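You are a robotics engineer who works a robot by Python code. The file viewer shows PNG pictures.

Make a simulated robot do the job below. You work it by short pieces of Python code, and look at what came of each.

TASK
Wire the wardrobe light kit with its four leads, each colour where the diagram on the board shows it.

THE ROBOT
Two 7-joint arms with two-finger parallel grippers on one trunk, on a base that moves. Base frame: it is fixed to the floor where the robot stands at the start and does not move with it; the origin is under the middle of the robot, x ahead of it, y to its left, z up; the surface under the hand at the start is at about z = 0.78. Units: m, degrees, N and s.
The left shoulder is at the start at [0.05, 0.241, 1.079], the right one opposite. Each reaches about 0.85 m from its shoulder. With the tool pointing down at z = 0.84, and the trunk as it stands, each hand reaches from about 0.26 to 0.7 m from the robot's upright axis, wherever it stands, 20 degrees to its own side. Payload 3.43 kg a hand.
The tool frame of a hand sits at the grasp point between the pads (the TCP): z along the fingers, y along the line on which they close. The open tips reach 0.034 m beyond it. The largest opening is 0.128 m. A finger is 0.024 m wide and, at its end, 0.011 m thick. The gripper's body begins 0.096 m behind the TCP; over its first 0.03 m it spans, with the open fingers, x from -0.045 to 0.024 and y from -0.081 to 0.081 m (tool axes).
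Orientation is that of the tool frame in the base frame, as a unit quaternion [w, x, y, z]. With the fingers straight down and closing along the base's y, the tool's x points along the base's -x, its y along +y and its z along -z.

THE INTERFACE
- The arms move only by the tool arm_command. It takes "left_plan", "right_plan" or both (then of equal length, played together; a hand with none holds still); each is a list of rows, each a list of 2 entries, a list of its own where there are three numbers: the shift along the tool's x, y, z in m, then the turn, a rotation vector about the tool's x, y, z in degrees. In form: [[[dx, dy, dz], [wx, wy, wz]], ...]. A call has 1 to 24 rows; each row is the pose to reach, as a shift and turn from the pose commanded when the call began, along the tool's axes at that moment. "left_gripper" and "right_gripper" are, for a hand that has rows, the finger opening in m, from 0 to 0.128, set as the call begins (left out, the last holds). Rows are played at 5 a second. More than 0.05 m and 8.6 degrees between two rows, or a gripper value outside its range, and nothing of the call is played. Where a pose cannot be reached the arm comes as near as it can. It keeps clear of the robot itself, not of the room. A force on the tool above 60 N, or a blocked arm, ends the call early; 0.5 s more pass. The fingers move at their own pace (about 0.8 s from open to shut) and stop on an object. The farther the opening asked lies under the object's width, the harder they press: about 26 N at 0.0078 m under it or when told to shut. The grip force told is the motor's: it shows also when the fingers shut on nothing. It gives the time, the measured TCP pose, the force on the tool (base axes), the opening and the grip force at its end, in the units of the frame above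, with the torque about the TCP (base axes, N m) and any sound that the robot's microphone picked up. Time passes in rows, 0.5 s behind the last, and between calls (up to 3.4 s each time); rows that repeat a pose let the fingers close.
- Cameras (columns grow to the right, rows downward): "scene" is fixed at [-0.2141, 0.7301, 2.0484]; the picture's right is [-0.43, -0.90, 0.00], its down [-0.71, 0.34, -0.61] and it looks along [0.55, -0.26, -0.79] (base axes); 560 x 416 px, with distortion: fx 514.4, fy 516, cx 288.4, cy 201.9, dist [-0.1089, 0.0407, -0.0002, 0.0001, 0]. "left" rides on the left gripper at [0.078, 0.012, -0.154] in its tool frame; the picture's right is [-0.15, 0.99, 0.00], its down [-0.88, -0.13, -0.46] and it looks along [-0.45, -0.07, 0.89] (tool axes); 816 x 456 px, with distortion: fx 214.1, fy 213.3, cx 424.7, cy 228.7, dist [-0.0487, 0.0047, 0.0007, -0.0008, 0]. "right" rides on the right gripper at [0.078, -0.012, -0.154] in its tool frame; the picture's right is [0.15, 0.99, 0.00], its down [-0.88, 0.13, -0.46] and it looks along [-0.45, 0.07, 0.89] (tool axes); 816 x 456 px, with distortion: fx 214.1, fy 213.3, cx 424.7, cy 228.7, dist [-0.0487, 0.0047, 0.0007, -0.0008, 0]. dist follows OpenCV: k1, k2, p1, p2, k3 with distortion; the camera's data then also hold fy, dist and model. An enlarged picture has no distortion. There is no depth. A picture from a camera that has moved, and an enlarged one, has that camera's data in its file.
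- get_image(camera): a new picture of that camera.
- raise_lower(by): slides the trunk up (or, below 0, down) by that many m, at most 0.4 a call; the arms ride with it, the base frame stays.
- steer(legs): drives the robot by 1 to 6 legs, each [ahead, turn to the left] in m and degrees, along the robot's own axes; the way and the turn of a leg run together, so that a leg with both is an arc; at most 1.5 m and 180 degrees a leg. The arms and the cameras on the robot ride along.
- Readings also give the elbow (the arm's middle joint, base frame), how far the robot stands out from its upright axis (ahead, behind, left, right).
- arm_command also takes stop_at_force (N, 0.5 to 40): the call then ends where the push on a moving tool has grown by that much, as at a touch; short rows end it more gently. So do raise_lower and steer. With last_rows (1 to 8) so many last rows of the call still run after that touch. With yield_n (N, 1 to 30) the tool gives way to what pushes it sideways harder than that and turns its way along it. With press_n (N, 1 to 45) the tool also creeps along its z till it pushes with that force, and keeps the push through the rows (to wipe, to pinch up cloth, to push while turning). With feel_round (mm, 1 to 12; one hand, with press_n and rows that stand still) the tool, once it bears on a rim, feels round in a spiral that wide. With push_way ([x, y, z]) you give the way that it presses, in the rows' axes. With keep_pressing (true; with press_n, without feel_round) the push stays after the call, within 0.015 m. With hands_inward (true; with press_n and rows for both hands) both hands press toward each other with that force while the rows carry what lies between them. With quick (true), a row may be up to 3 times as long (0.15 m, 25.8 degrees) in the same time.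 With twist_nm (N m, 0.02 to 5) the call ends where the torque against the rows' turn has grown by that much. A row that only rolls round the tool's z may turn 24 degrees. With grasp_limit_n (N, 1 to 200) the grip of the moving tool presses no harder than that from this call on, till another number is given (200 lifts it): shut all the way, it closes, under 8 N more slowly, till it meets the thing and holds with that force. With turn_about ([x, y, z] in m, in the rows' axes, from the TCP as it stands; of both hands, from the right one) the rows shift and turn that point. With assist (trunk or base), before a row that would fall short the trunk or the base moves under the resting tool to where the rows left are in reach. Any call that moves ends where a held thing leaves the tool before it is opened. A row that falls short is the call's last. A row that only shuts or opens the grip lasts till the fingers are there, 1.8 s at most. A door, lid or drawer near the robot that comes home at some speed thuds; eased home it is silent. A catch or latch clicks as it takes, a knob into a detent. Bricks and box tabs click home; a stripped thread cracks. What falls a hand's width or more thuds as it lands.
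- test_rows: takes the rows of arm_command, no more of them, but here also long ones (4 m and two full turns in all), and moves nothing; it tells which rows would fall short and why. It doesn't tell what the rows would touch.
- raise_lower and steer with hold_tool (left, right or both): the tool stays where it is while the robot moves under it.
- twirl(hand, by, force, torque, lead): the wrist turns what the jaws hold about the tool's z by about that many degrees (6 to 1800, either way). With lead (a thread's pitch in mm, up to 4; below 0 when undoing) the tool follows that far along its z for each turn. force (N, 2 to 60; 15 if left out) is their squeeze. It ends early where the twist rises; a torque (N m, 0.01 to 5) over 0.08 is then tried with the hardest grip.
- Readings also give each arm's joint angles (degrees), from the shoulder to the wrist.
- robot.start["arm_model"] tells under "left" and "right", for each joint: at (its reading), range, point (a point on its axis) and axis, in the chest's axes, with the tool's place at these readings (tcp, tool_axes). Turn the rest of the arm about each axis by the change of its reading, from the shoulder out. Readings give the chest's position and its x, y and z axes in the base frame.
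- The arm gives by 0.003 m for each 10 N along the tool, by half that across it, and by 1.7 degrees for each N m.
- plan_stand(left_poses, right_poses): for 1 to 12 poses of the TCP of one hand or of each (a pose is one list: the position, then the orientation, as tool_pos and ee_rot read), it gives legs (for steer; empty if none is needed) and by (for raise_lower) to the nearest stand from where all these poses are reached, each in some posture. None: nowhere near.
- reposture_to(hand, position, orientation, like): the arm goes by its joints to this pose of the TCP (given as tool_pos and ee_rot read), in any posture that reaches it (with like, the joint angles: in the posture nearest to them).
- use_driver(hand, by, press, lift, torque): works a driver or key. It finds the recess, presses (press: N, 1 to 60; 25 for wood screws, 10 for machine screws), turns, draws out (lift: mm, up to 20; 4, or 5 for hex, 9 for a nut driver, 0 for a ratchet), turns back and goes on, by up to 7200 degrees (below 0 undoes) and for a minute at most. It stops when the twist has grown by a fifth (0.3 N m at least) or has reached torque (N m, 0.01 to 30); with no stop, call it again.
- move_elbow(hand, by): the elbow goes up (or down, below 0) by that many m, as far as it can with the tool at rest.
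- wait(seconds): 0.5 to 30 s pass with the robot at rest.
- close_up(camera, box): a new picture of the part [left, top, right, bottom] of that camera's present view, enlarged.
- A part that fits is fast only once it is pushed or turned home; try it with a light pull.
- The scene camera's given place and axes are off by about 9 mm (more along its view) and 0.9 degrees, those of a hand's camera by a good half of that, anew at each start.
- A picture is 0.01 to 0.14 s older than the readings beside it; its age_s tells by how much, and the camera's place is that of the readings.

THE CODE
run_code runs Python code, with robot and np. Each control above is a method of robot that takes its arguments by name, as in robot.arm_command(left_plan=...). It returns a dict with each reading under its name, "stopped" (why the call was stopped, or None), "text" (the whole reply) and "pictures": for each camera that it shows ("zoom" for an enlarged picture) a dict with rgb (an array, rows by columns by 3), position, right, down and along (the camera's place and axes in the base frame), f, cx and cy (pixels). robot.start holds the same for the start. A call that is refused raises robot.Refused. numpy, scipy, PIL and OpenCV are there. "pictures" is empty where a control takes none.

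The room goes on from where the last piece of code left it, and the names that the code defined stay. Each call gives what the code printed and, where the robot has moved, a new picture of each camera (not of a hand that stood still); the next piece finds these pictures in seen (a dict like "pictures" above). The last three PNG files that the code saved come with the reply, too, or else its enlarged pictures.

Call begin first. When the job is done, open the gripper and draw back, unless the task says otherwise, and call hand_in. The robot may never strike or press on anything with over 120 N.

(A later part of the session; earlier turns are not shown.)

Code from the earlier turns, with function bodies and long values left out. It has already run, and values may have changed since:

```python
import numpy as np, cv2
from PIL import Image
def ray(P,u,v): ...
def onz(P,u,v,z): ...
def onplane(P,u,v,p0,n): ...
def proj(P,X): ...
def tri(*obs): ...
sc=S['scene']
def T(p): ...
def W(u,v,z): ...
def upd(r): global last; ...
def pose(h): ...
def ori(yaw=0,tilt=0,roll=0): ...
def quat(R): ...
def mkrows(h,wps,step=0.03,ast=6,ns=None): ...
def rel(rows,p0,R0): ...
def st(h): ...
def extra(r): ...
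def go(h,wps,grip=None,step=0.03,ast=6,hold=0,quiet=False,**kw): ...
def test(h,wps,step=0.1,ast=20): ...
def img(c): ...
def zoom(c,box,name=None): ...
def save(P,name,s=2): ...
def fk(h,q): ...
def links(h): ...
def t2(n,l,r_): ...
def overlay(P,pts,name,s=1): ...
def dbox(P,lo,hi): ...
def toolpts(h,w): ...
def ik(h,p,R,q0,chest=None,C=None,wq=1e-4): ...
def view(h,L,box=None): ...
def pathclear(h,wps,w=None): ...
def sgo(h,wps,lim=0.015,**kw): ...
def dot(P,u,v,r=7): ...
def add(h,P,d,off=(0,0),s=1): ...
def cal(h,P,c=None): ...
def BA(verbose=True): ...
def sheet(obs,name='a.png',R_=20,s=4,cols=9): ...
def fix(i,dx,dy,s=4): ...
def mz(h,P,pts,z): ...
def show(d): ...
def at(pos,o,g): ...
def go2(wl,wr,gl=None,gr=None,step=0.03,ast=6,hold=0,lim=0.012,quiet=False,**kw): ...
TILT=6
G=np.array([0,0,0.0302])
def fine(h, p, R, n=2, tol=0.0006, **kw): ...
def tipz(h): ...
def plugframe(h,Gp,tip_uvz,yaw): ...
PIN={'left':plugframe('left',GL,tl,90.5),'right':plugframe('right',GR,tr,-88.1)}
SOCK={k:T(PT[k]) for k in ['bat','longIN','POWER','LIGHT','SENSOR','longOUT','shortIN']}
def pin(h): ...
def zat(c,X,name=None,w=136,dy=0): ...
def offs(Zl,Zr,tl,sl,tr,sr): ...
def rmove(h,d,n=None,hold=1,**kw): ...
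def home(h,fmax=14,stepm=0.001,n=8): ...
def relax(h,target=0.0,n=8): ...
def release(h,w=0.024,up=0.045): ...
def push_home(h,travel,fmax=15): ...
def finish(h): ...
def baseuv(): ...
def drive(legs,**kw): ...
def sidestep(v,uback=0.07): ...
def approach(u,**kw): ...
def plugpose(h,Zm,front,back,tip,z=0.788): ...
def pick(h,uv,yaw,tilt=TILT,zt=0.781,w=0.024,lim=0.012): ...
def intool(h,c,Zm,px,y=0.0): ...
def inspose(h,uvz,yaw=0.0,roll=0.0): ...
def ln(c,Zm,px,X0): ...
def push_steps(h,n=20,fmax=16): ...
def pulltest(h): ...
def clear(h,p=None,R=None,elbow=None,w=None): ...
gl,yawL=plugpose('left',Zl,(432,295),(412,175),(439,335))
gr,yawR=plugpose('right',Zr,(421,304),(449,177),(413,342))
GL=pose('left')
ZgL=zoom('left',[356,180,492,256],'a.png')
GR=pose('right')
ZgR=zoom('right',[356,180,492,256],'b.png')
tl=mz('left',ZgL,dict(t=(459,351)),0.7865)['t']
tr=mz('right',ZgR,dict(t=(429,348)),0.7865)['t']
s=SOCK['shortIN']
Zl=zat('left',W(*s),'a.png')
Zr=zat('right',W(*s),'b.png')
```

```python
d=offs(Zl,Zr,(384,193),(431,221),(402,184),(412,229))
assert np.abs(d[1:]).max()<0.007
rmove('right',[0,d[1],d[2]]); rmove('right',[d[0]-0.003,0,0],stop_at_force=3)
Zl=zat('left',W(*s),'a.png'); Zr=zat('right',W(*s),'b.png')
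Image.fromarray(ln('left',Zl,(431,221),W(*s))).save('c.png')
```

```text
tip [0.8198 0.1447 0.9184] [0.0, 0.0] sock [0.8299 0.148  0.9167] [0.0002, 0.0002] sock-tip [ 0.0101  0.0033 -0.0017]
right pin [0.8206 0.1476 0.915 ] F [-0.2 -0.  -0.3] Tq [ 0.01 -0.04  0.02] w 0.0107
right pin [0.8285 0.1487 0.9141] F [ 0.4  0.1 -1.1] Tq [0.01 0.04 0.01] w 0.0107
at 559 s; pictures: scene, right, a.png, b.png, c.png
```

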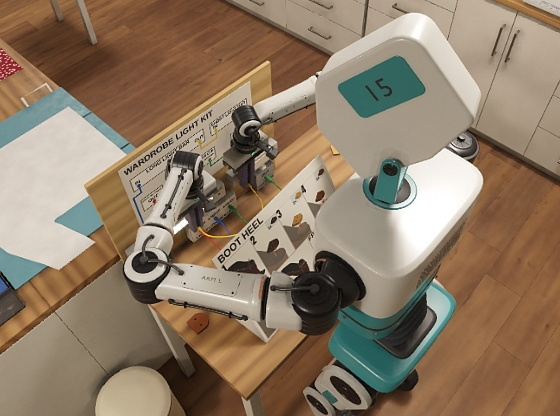

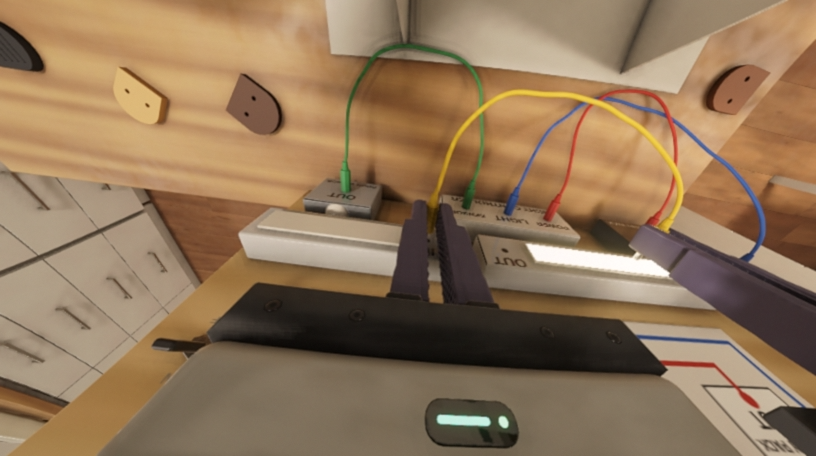

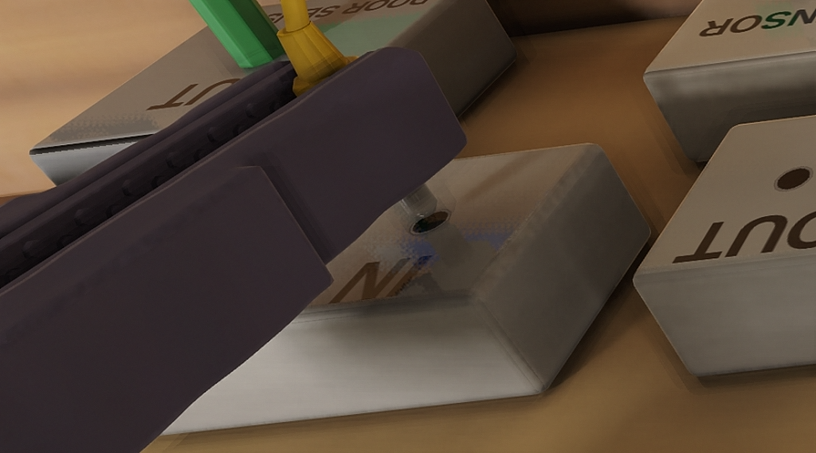

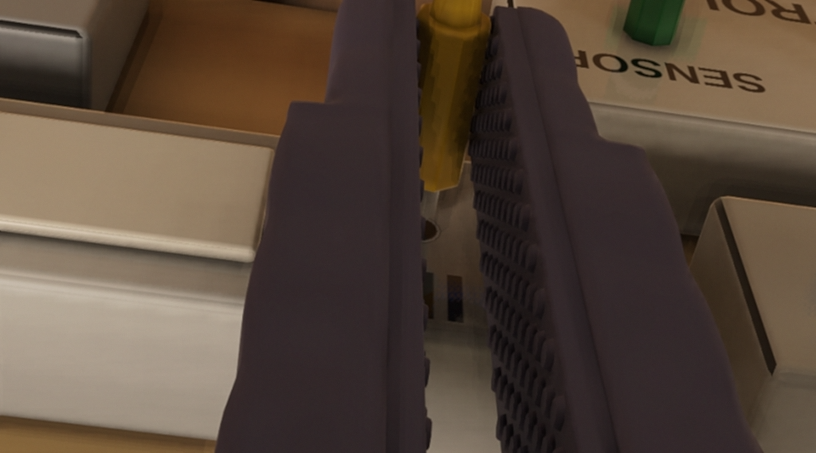

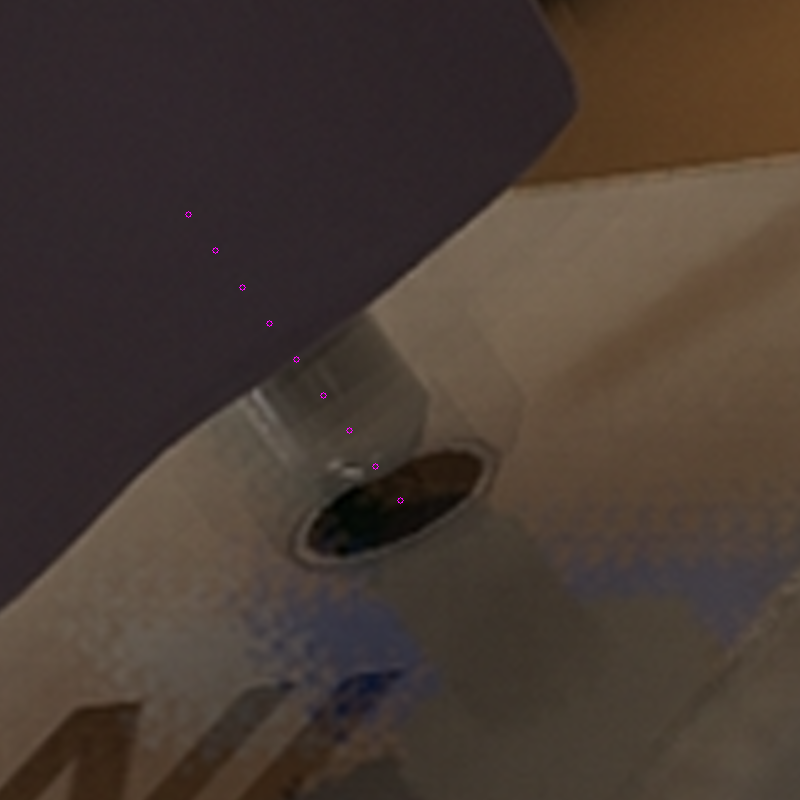

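```python
r=rmove('right',[0.008,0,0],n=8,stop_at_force=5)
ok=push_steps('right')
if ok:
    pulltest('right')
    go('right',[(None,None)],grip=0.021,hold=2,quiet=True)
    p,R=pose('right'); go('right',[(p-0.025*R[:,2]+W(-0.010,0,0),R)],step=0.006,quiet=True); print(clear('right'))
    sgo('right',[at((0.765,0.14,0.965),(0,6),G),at((0.76,0.01,0.965),(0,6),G)],lim=0.008)
    s=SOCK['longOUT']
    sgo('left',[inspose('left',s+[-0.018,0.01,0.005])],step=0.015,lim=0.01,quiet=True)
    fine('left',*inspose('left',s+[-0.008,0,-0.001]),tol=0.001); st('left'); print(pin('left'),s,clear('left'))
Zl=zat('left',W(*s),'a.png'); Zr=zat('right',W(*s),'b.png')
```

```text
>> right joints allow a turn about the tool's z of: [290.0, -50.0]
  >> stops so far: 1
  >> stopped in row 3 (right hand): the force on the tool changed by as much as was asked; the commanded pose now lies on the row's line, as far along as the tool got
right pin [0.8298 0.1484 0.9145] F [ 0.  -0.5  0.5] Tq [-0.03 -0.04  0.01] w 0.0107
right pin [0.8312 0.1482 0.9147] F [-1.  -0.1  0.4] Tq [-0.03  0.03  0.02] w 0.0107
right pin [0.8323 0.1488 0.9156] F [-2.8 -0.2  0.5] Tq [-0.01  0.03 -0.03] w 0.0107
right pin [0.8334 0.1478 0.9151] F [-3.7  0.   0.4] Tq [-0.07  0.1  -0.02] w 0.0107
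right pin [0.8344 0.1478 0.9151] F [-5.1 -0.3 -0.4] Tq [0.02 0.14 0.02] w 0.0107
right pin [0.8341 0.1488 0.9155] F [-6.4 -1.4  0.3] Tq [-0.02  0.15 -0.05] w 0.0107
right pin [0.834  0.149  0.9159] F [-10.1  -3.1   0.9] Tq [-0.03  0.23 -0.08] w 0.0107
right pin [0.8344 0.1489 0.9158] F [-9.9 -1.7  0.9] Tq [-0.01  0.3  -0.06] w 0.0107
right pin [0.8375 0.1469 0.9137] F [-9.  -1.1  1.1] Tq [-0.02  0.25 -0.06] w 0.0107
  >> right joints allow a turn about the tool's z of: [290.0, -50.0]
  >> heard: snap
  >> stops so far: 1
right pin [0.8397 0.1485 0.9155] F [-8.9 -0.9 -0.7] Tq [-0.01  0.28 -0.02] w 0.0107
right pin [0.8403 0.1486 0.9149] F [-9.7 -0.5 -0.2] Tq [-0.07  0.27 -0.05] w 0.0107
right pin [0.8404 0.1485 0.9149] F [-12.3  -0.3   1.4] Tq [-0.07  0.37 -0.07] w 0.0107
heard True
right pin [0.8404 0.1484 0.9149] F [-6.6  0.2 -1.1] Tq [-0.01  0.24 -0.03] w 0.0107
right pin [0.8404 0.1484 0.915 ] F [-1.3  2.2 -0.3] Tq [0.01 0.13 0.02] w 0.0107
right pin [0.8404 0.1484 0.915 ] F [-2.1  1.9 -1.7] Tq [0.05 0.13 0.  ] w 0.0107
right pin [0.8402 0.1485 0.9149] F [ 2.4  0.8 -0.4] Tq [ 0.03 -0.04  0.03] w 0.0107
right pin [0.8403 0.1483 0.915 ] F [0.7 0.4 0.4] Tq [-0.01  0.    0.  ] w 0.0107
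right pin [0.8403 0.1483 0.9149] F [ 1.6 -0.7  0.2] Tq [-0.04 -0.05 -0.02] w 0.0107
right pin [0.84   0.1479 0.9154] F [ 3.2 -0.8 -0.1] Tq [-0.03 -0.05 -0.02] w 0.0107
pull moved [-0.0003 -0.0004  0.0004] F [ 3.2 -0.8 -0.1]
right pin [0.84   0.1479 0.9154] F [-0.2  0.2  0.9] Tq [-0.04 -0.02  0.  ] w 0.0107
{'card': 0.073, 'board': 0.03, 'bars': 0.014, 'switch': 0.074, 'low': 0.071}
  >> right joints allow a turn about the tool's z of: [290.0, -50.0]
  >> stops so far: 1
right uvz [0.7578 0.0086 0.9953] yaw 0.5 tilt 5.7 roll -0.0 F [ 0.7 -0.4 -0.4] w 0.0208 gf 0.0 q [102.1, 40.1, -105.1, 100.4, -87.2, 78.3, -120.7] elb [ 0.562 -0.235  1.271] | stop: None
   path {'card': 0.073, 'board': 0.037, 'bars': 0.021, 'switch': 0.064, 'low': 0.078} now {'board': 0.067, 'bars': 0.057, 'switch': 0.066}
   path {'card': 0.057, 'board': 0.042, 'bars': 0.028, 'low': 0.059} now {'card': 0.056, 'board': 0.042, 'bars': 0.028, 'low': 0.059}
left uvz [0.7908 0.2274 0.9447] yaw -0.2 tilt 6.5 roll 0.3 F [-0.2 -0.2 -0.6] w 0.0106 gf 26.2 q [87.1, 13.9, -94.7, 78.5, 82.4, -81.7, 65.2] elb [0.619 0.488 1.213] | stop: None
[0.8208 0.2275 0.9157] [0.8306 0.227  0.9165] {'card': 0.056, 'board': 0.035, 'bars': 0.019, 'low': 0.05}
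at 585 s; pictures: scene, right, left, a.png, b.png
```

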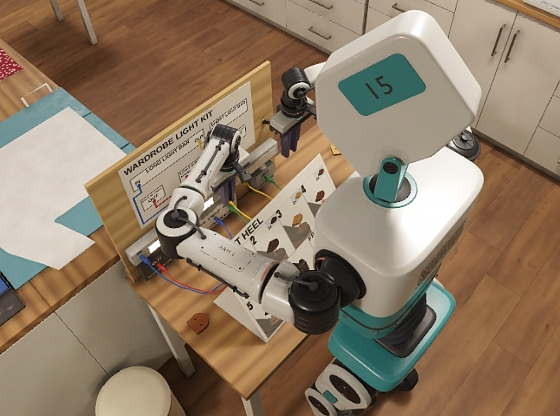

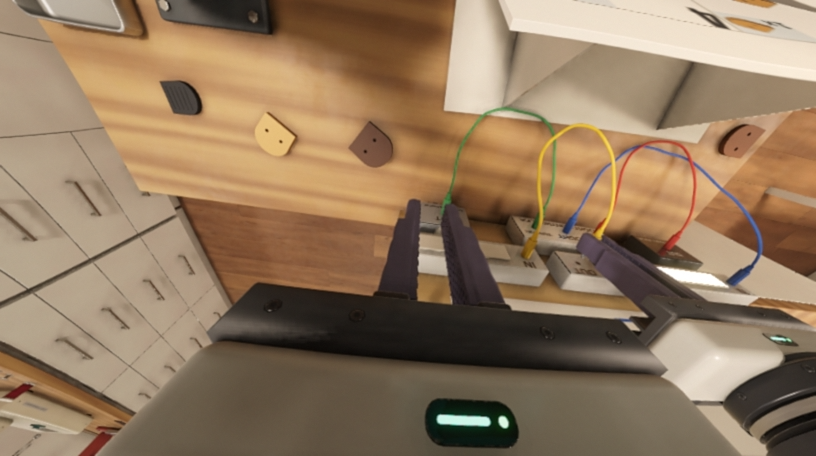

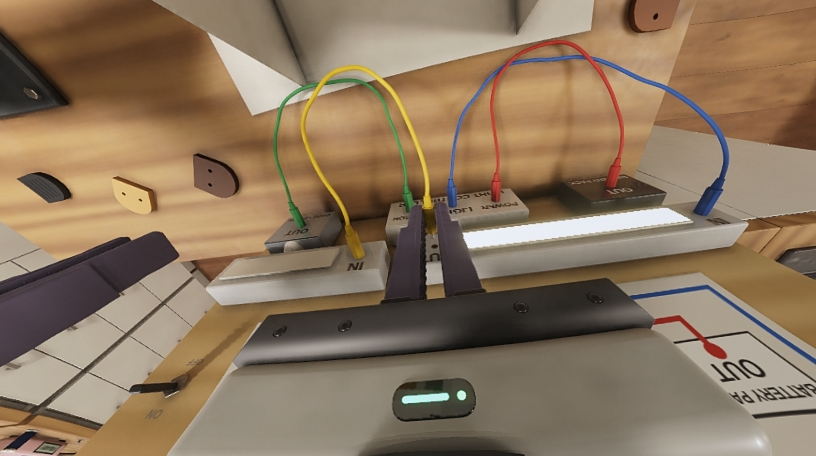

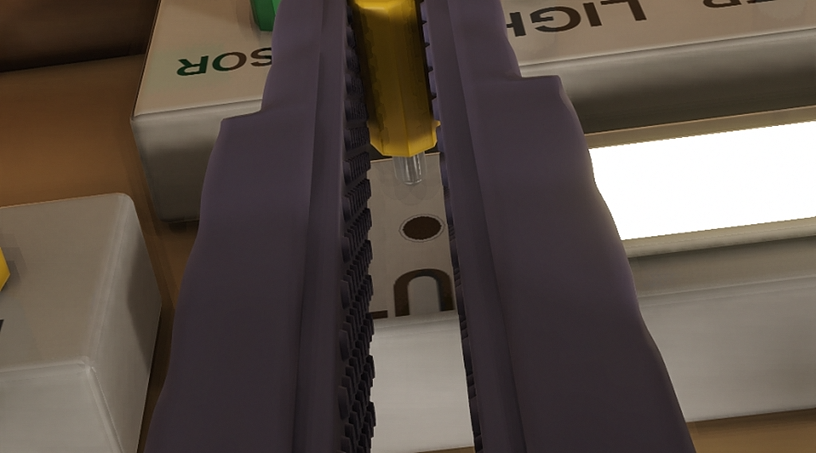

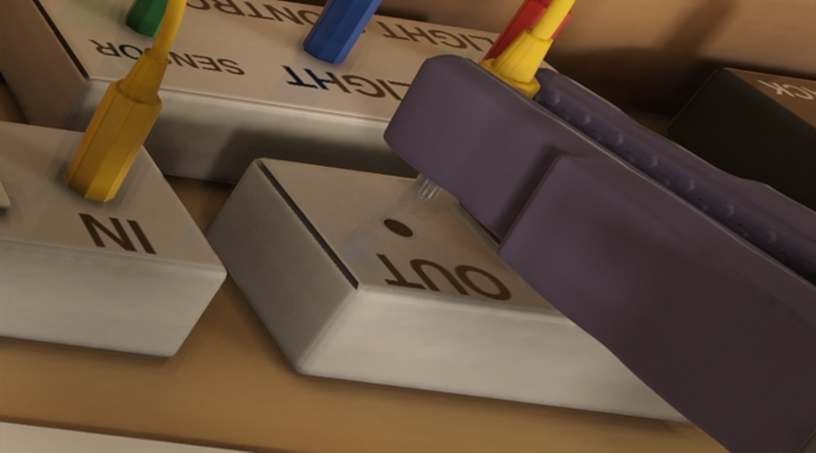

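```python
d=offs(Zl,Zr,(411,182),(422,228),(423,195),(398,228))
assert np.abs(d[1:]).max()<0.005
rmove('left',[0,d[1],d[2]]); rmove('left',[d[0]-0.0035,0,0],stop_at_force=3)
Zl=zat('left',W(*s),'a.png'); Zr=zat('right',W(*s),'b.png')
```

```text
tip [0.8206 0.2288 0.9162] [0.0001, 0.0001] sock [0.8318 0.2295 0.9153] [0.0002, 0.0002] sock-tip [ 0.0111  0.0007 -0.0009]
left pin [0.8226 0.228  0.9156] F [0.2 0.8 0. ] Tq [ 0.03 -0.02  0.  ] w 0.0106
left pin [0.8294 0.2293 0.9134] F [ 0.2 -0.2  0.5] Tq [0.03 0.02 0.01] w 0.0106
at 587 s; pictures: scene, left, a.png, b.png
```

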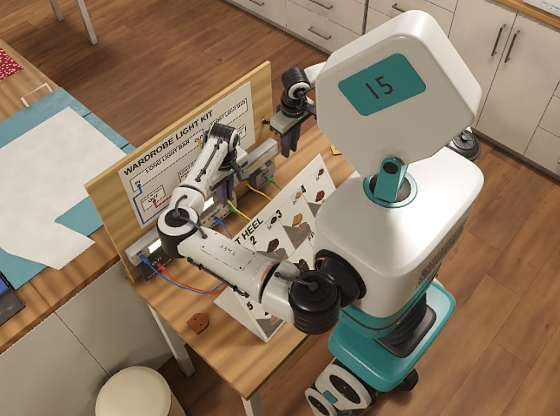

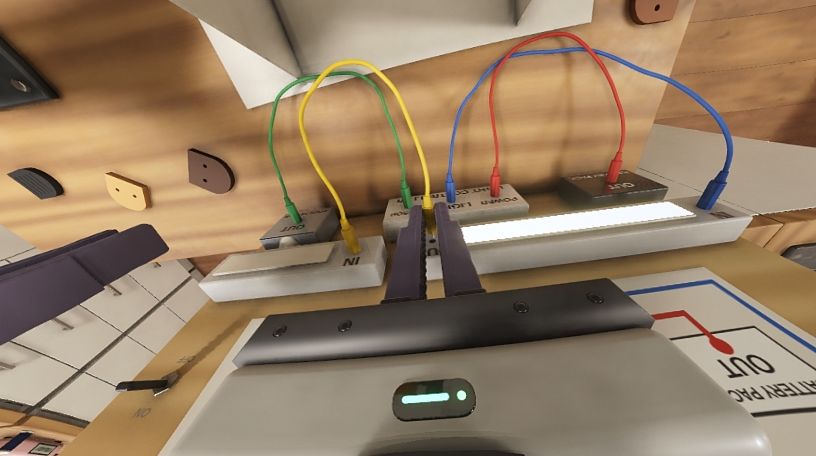

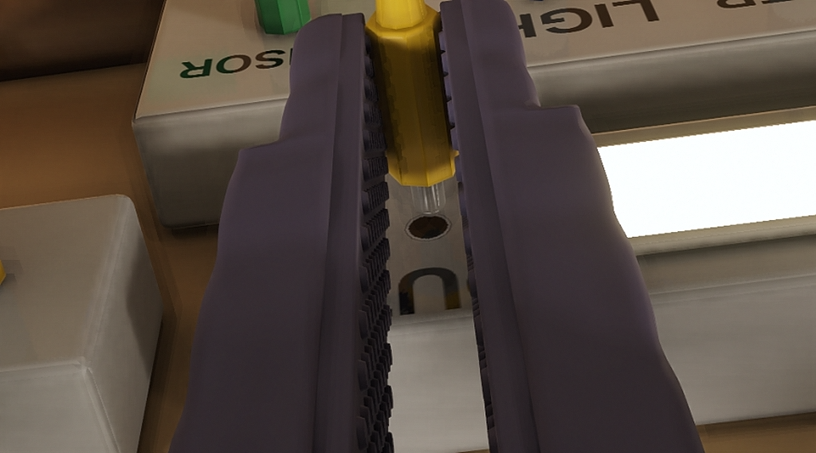

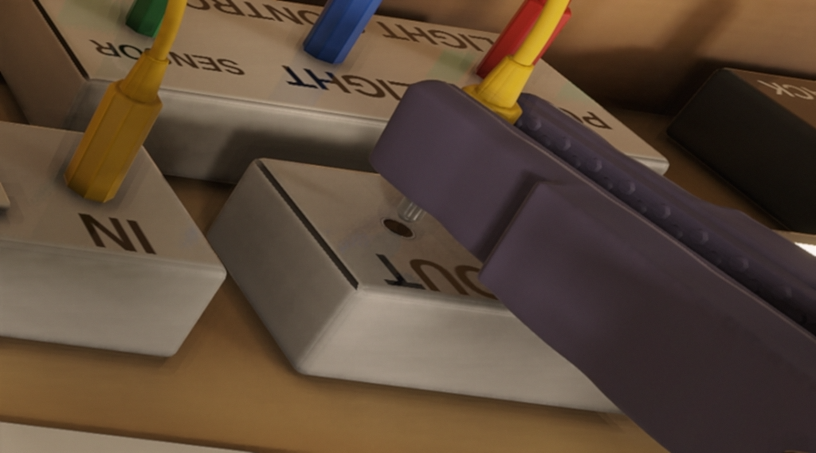

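```python
d=offs(Zl,Zr,(429,212),(429,227),(407,217),(398,228))
rmove('left',[0,np.clip(d[1],-.001,.001),np.clip(d[2],-.001,.001)])
r=rmove('left',[0.008,0,0],n=8,stop_at_force=5)
ok=push_steps('left')
if ok:
    pulltest('left')
    go('left',[(None,None)],grip=0.021,hold=2,quiet=True)
    p,R=pose('left'); go('left',[(p-0.025*R[:,2]+W(-0.010,0,0),R)],step=0.006,quiet=True); print(clear('left'))
    sgo('left',[at((0.77,0.24,0.97),(0,6),G),at((0.765,0.37,0.98),(0,6),G)],lim=0.008,grip=0.021)
Zl=zat('left',W(0.83,0.19,0.88),'a.png',w=200); Zr=zat('right',W(0.83,0.19,0.88),'b.png',w=200)
```

```text
tip [0.829  0.2309 0.9144] [0.0, 0.0] sock [0.8324 0.2305 0.9145] [0.0002, 0.0002] sock-tip [ 0.0034 -0.0004  0.    ]
left pin [0.8298 0.2281 0.9139] F [-0.9  0.  -0.9] Tq [ 0.01 -0.03  0.02] w 0.0106
  >> left joints allow a turn about the tool's z of: [230.0, -110.0]
  >> stops so far: 1
  >> stopped in row 9 (left hand): the force on the tool changed by as much as was asked; the commanded pose now lies on the row's line, as far along as the tool got
left pin [0.8352 0.2273 0.9152] F [-0.6  0.1  0.3] Tq [-0.02  0.02 -0.02] w 0.0107
left pin [0.8351 0.2271 0.9151] F [-2.5  0.8  1.4] Tq [ 0.03  0.03 -0.01] w 0.0107
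left pin [0.8355 0.2289 0.9156] F [-5.6  1.9  1.5] Tq [0.03 0.13 0.02] w 0.0107
left pin [0.8359 0.229  0.9155] F [-7.3 -0.1  0.5] Tq [ 0.01  0.2  -0.02] w 0.0107
left pin [0.8365 0.2282 0.9151] F [-8.7  1.5  0.6] Tq [0.05 0.25 0.02] w 0.0107
left pin [0.8361 0.2277 0.9157] F [-9.9  0.6  0.5] Tq [0.07 0.29 0.03] w 0.0107
left pin [0.8363 0.2278 0.9156] F [-11.7   1.1   1.8] Tq [0.04 0.28 0.02] w 0.0107
  >> left joints allow a turn about the tool's z of: [230.0, -110.0]
  >> heard: snap
  >> stops so far: 1
left pin [0.8406 0.2277 0.9153] F [-9.2  0.5  1.2] Tq [0.02 0.23 0.01] w 0.0107
left pin [0.8419 0.227  0.9159] F [-9.4  0.9  0. ] Tq [-0.    0.3   0.01] w 0.0107
left pin [0.842  0.2271 0.916 ] F [-12.9   0.9   1.7] Tq [0.01 0.3  0.  ] w 0.0107
heard True
left pin [0.842  0.2272 0.9159] F [-8.5 -0.5  0.2] Tq [ 0.    0.23 -0.01] w 0.0107
left pin [0.842  0.2271 0.916 ] F [-1.6 -1.7 -3.5] Tq [-0.04  0.07 -0.07] w 0.0107
left pin [0.8419 0.2272 0.9159] F [-1.7 -1.5 -1.1] Tq [-0.03  0.07 -0.03] w 0.0107
left pin [0.842  0.2272 0.9161] F [ 1.2 -2.4 -0.7] Tq [-0.02 -0.02 -0.06] w 0.0107
left pin [0.842  0.2271 0.916 ] F [ 2.8  0.7 -0.3] Tq [-0.01 -0.08 -0.01] w 0.0107
left pin [0.842  0.2272 0.9159] F [-1.6  1.4  0.4] Tq [ 0.06 -0.    0.03] w 0.0107
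left pin [0.842  0.2271 0.9161] F [-0.7  0.7  0. ] Tq [ 0.02 -0.01  0.  ] w 0.0107
left pin [0.842  0.2273 0.916 ] F [ 3.3 -0.3 -0.5] Tq [ 0.05 -0.1   0.03] w 0.0107
pull moved [-0.      0.0001 -0.    ] F [ 3.3 -0.3 -0.5]
left pin [0.842  0.2271 0.9161] F [-0.  -0.1  0.4] Tq [ 0.03 -0.04 -0.01] w 0.0107
{'board': 0.026, 'bars': 0.011, 'low': 0.071}
  >> left joints allow a turn about the tool's z of: [230.0, -110.0]
  >> stops so far: 1
left uvz [0.7633 0.3715 1.0094] yaw -0.1 tilt 6.1 roll -0.2 F [0.3 0.7 0.3] w 0.0207 gf 0.1 q [93.1, 40.2, -90.9, 98.6, 87.4, -87.4, 58.1] elb [0.561 0.615 1.238] | stop: None
   path {'board': 0.032, 'bars': 0.018, 'low': 0.079} now {'board': 0.062, 'bars': 0.059}
at 610 s; pictures: scene, left, a.png, b.png
```

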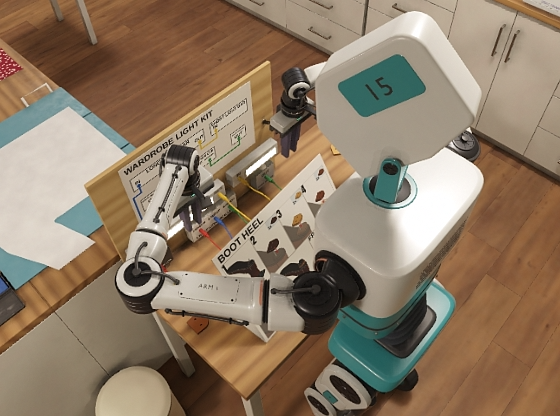

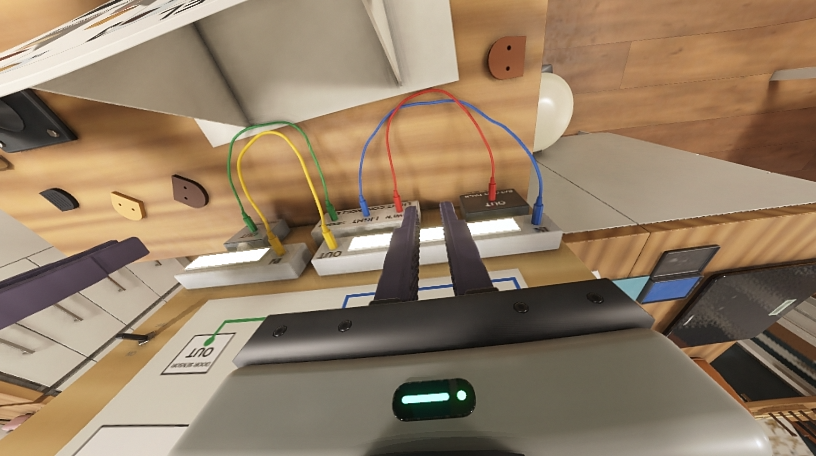

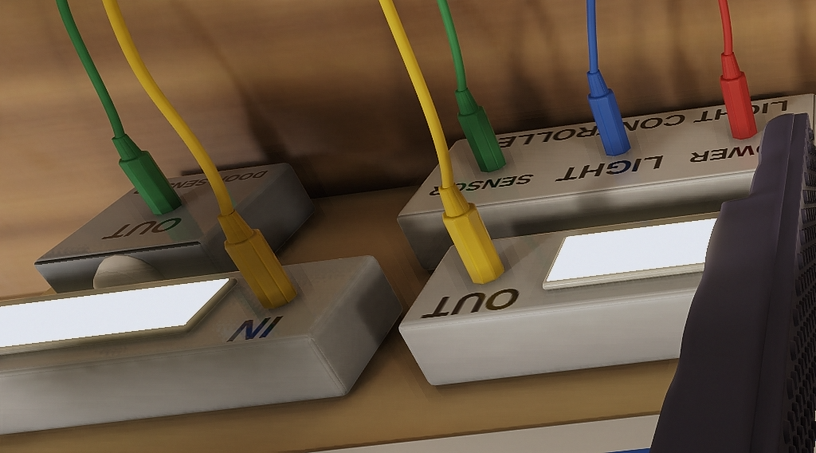

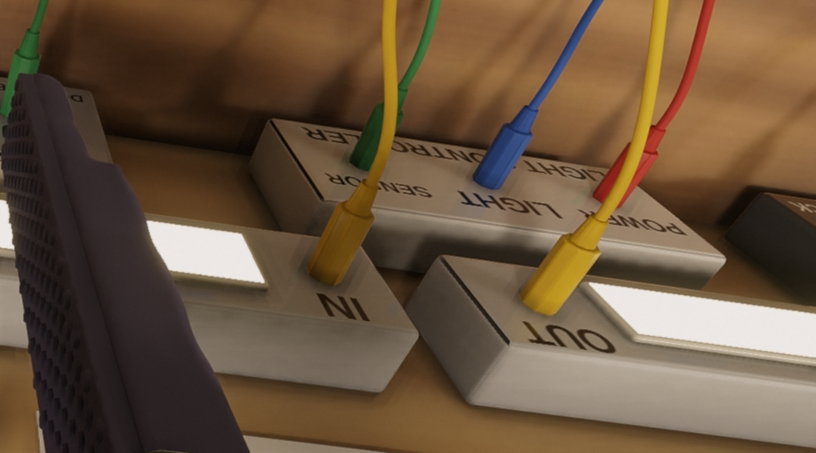

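```python
go2([(W(0.755,0.38,1.10),ori(0,6)),(W(0.72,0.40,1.20),ori(0,12))],[(W(0.75,0.0,1.10),ori(0,6)),(W(0.72,-0.03,1.20),ori(0,12))],quiet=True)
drive([[-0.30,0]])
go2([(None,None)],[(None,None)],gl=0.128,gr=0.128,hold=4,quiet=True)
r=upd(robot.wait(seconds=3)); extra(r)
Zf=zoom('scene',[110,70,300,300],'a.png')
Pf=img('scene')
Image.fromarray(cv2.resize(np.hstack([sc['rgb'][50:380,80:480],Pf['rgb'][50:380,80:480]]),None,fx=2,fy=2,interpolation=cv2.INTER_CUBIC)).save('b.png')
zoom('scene',[220,90,310,160],'c.png')
```

```text
base [-0.031  0.188  0.5  ]
  >> stops so far: 1
at 619 s; pictures: scene, right, left, a.png, b.png, c.png
```

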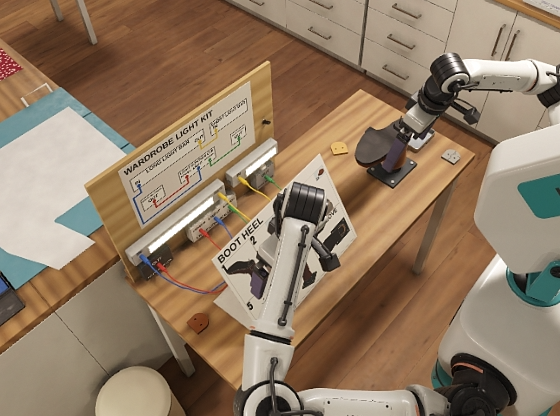

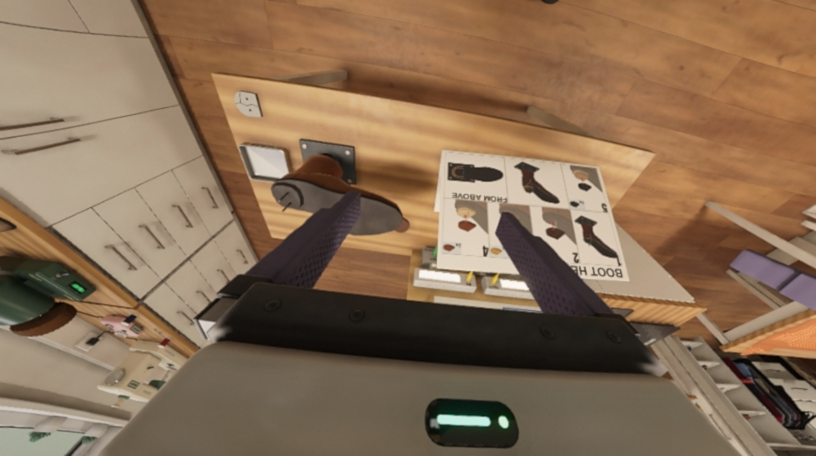

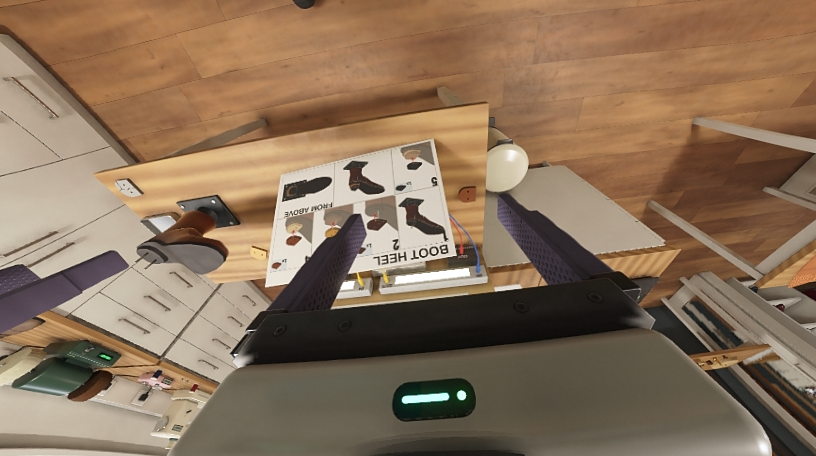

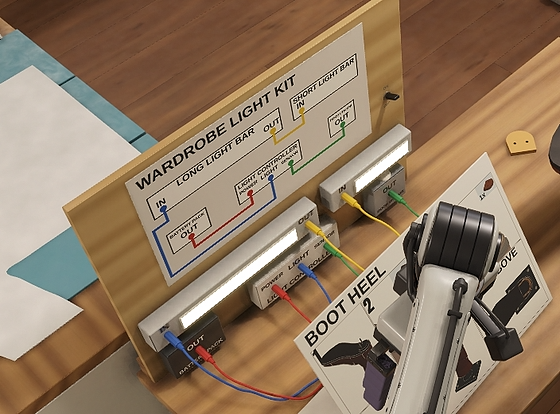

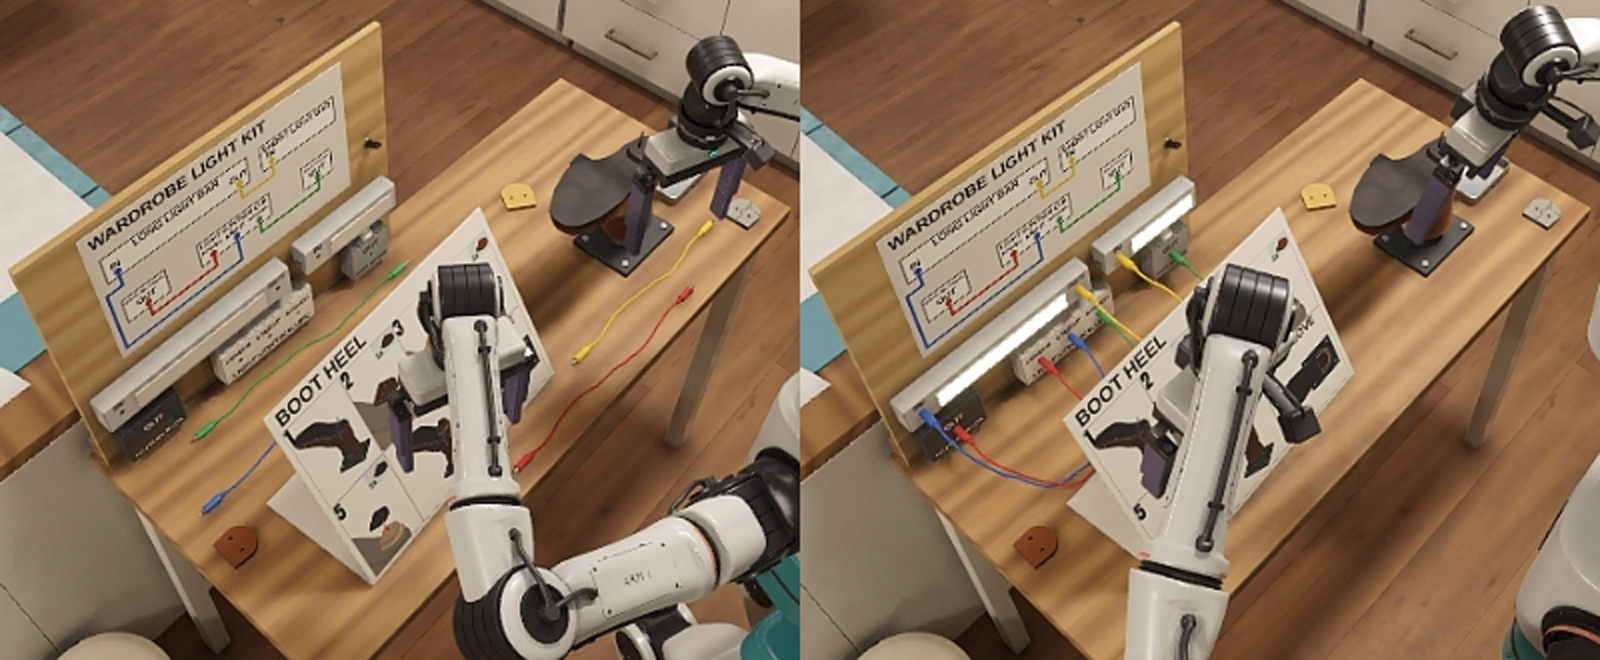

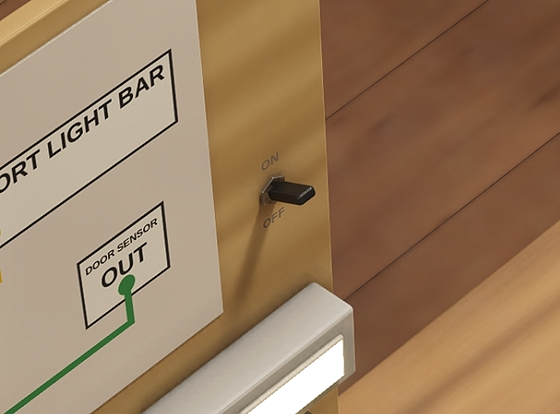

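Request:
hand_in()

```text
Handed in.
```

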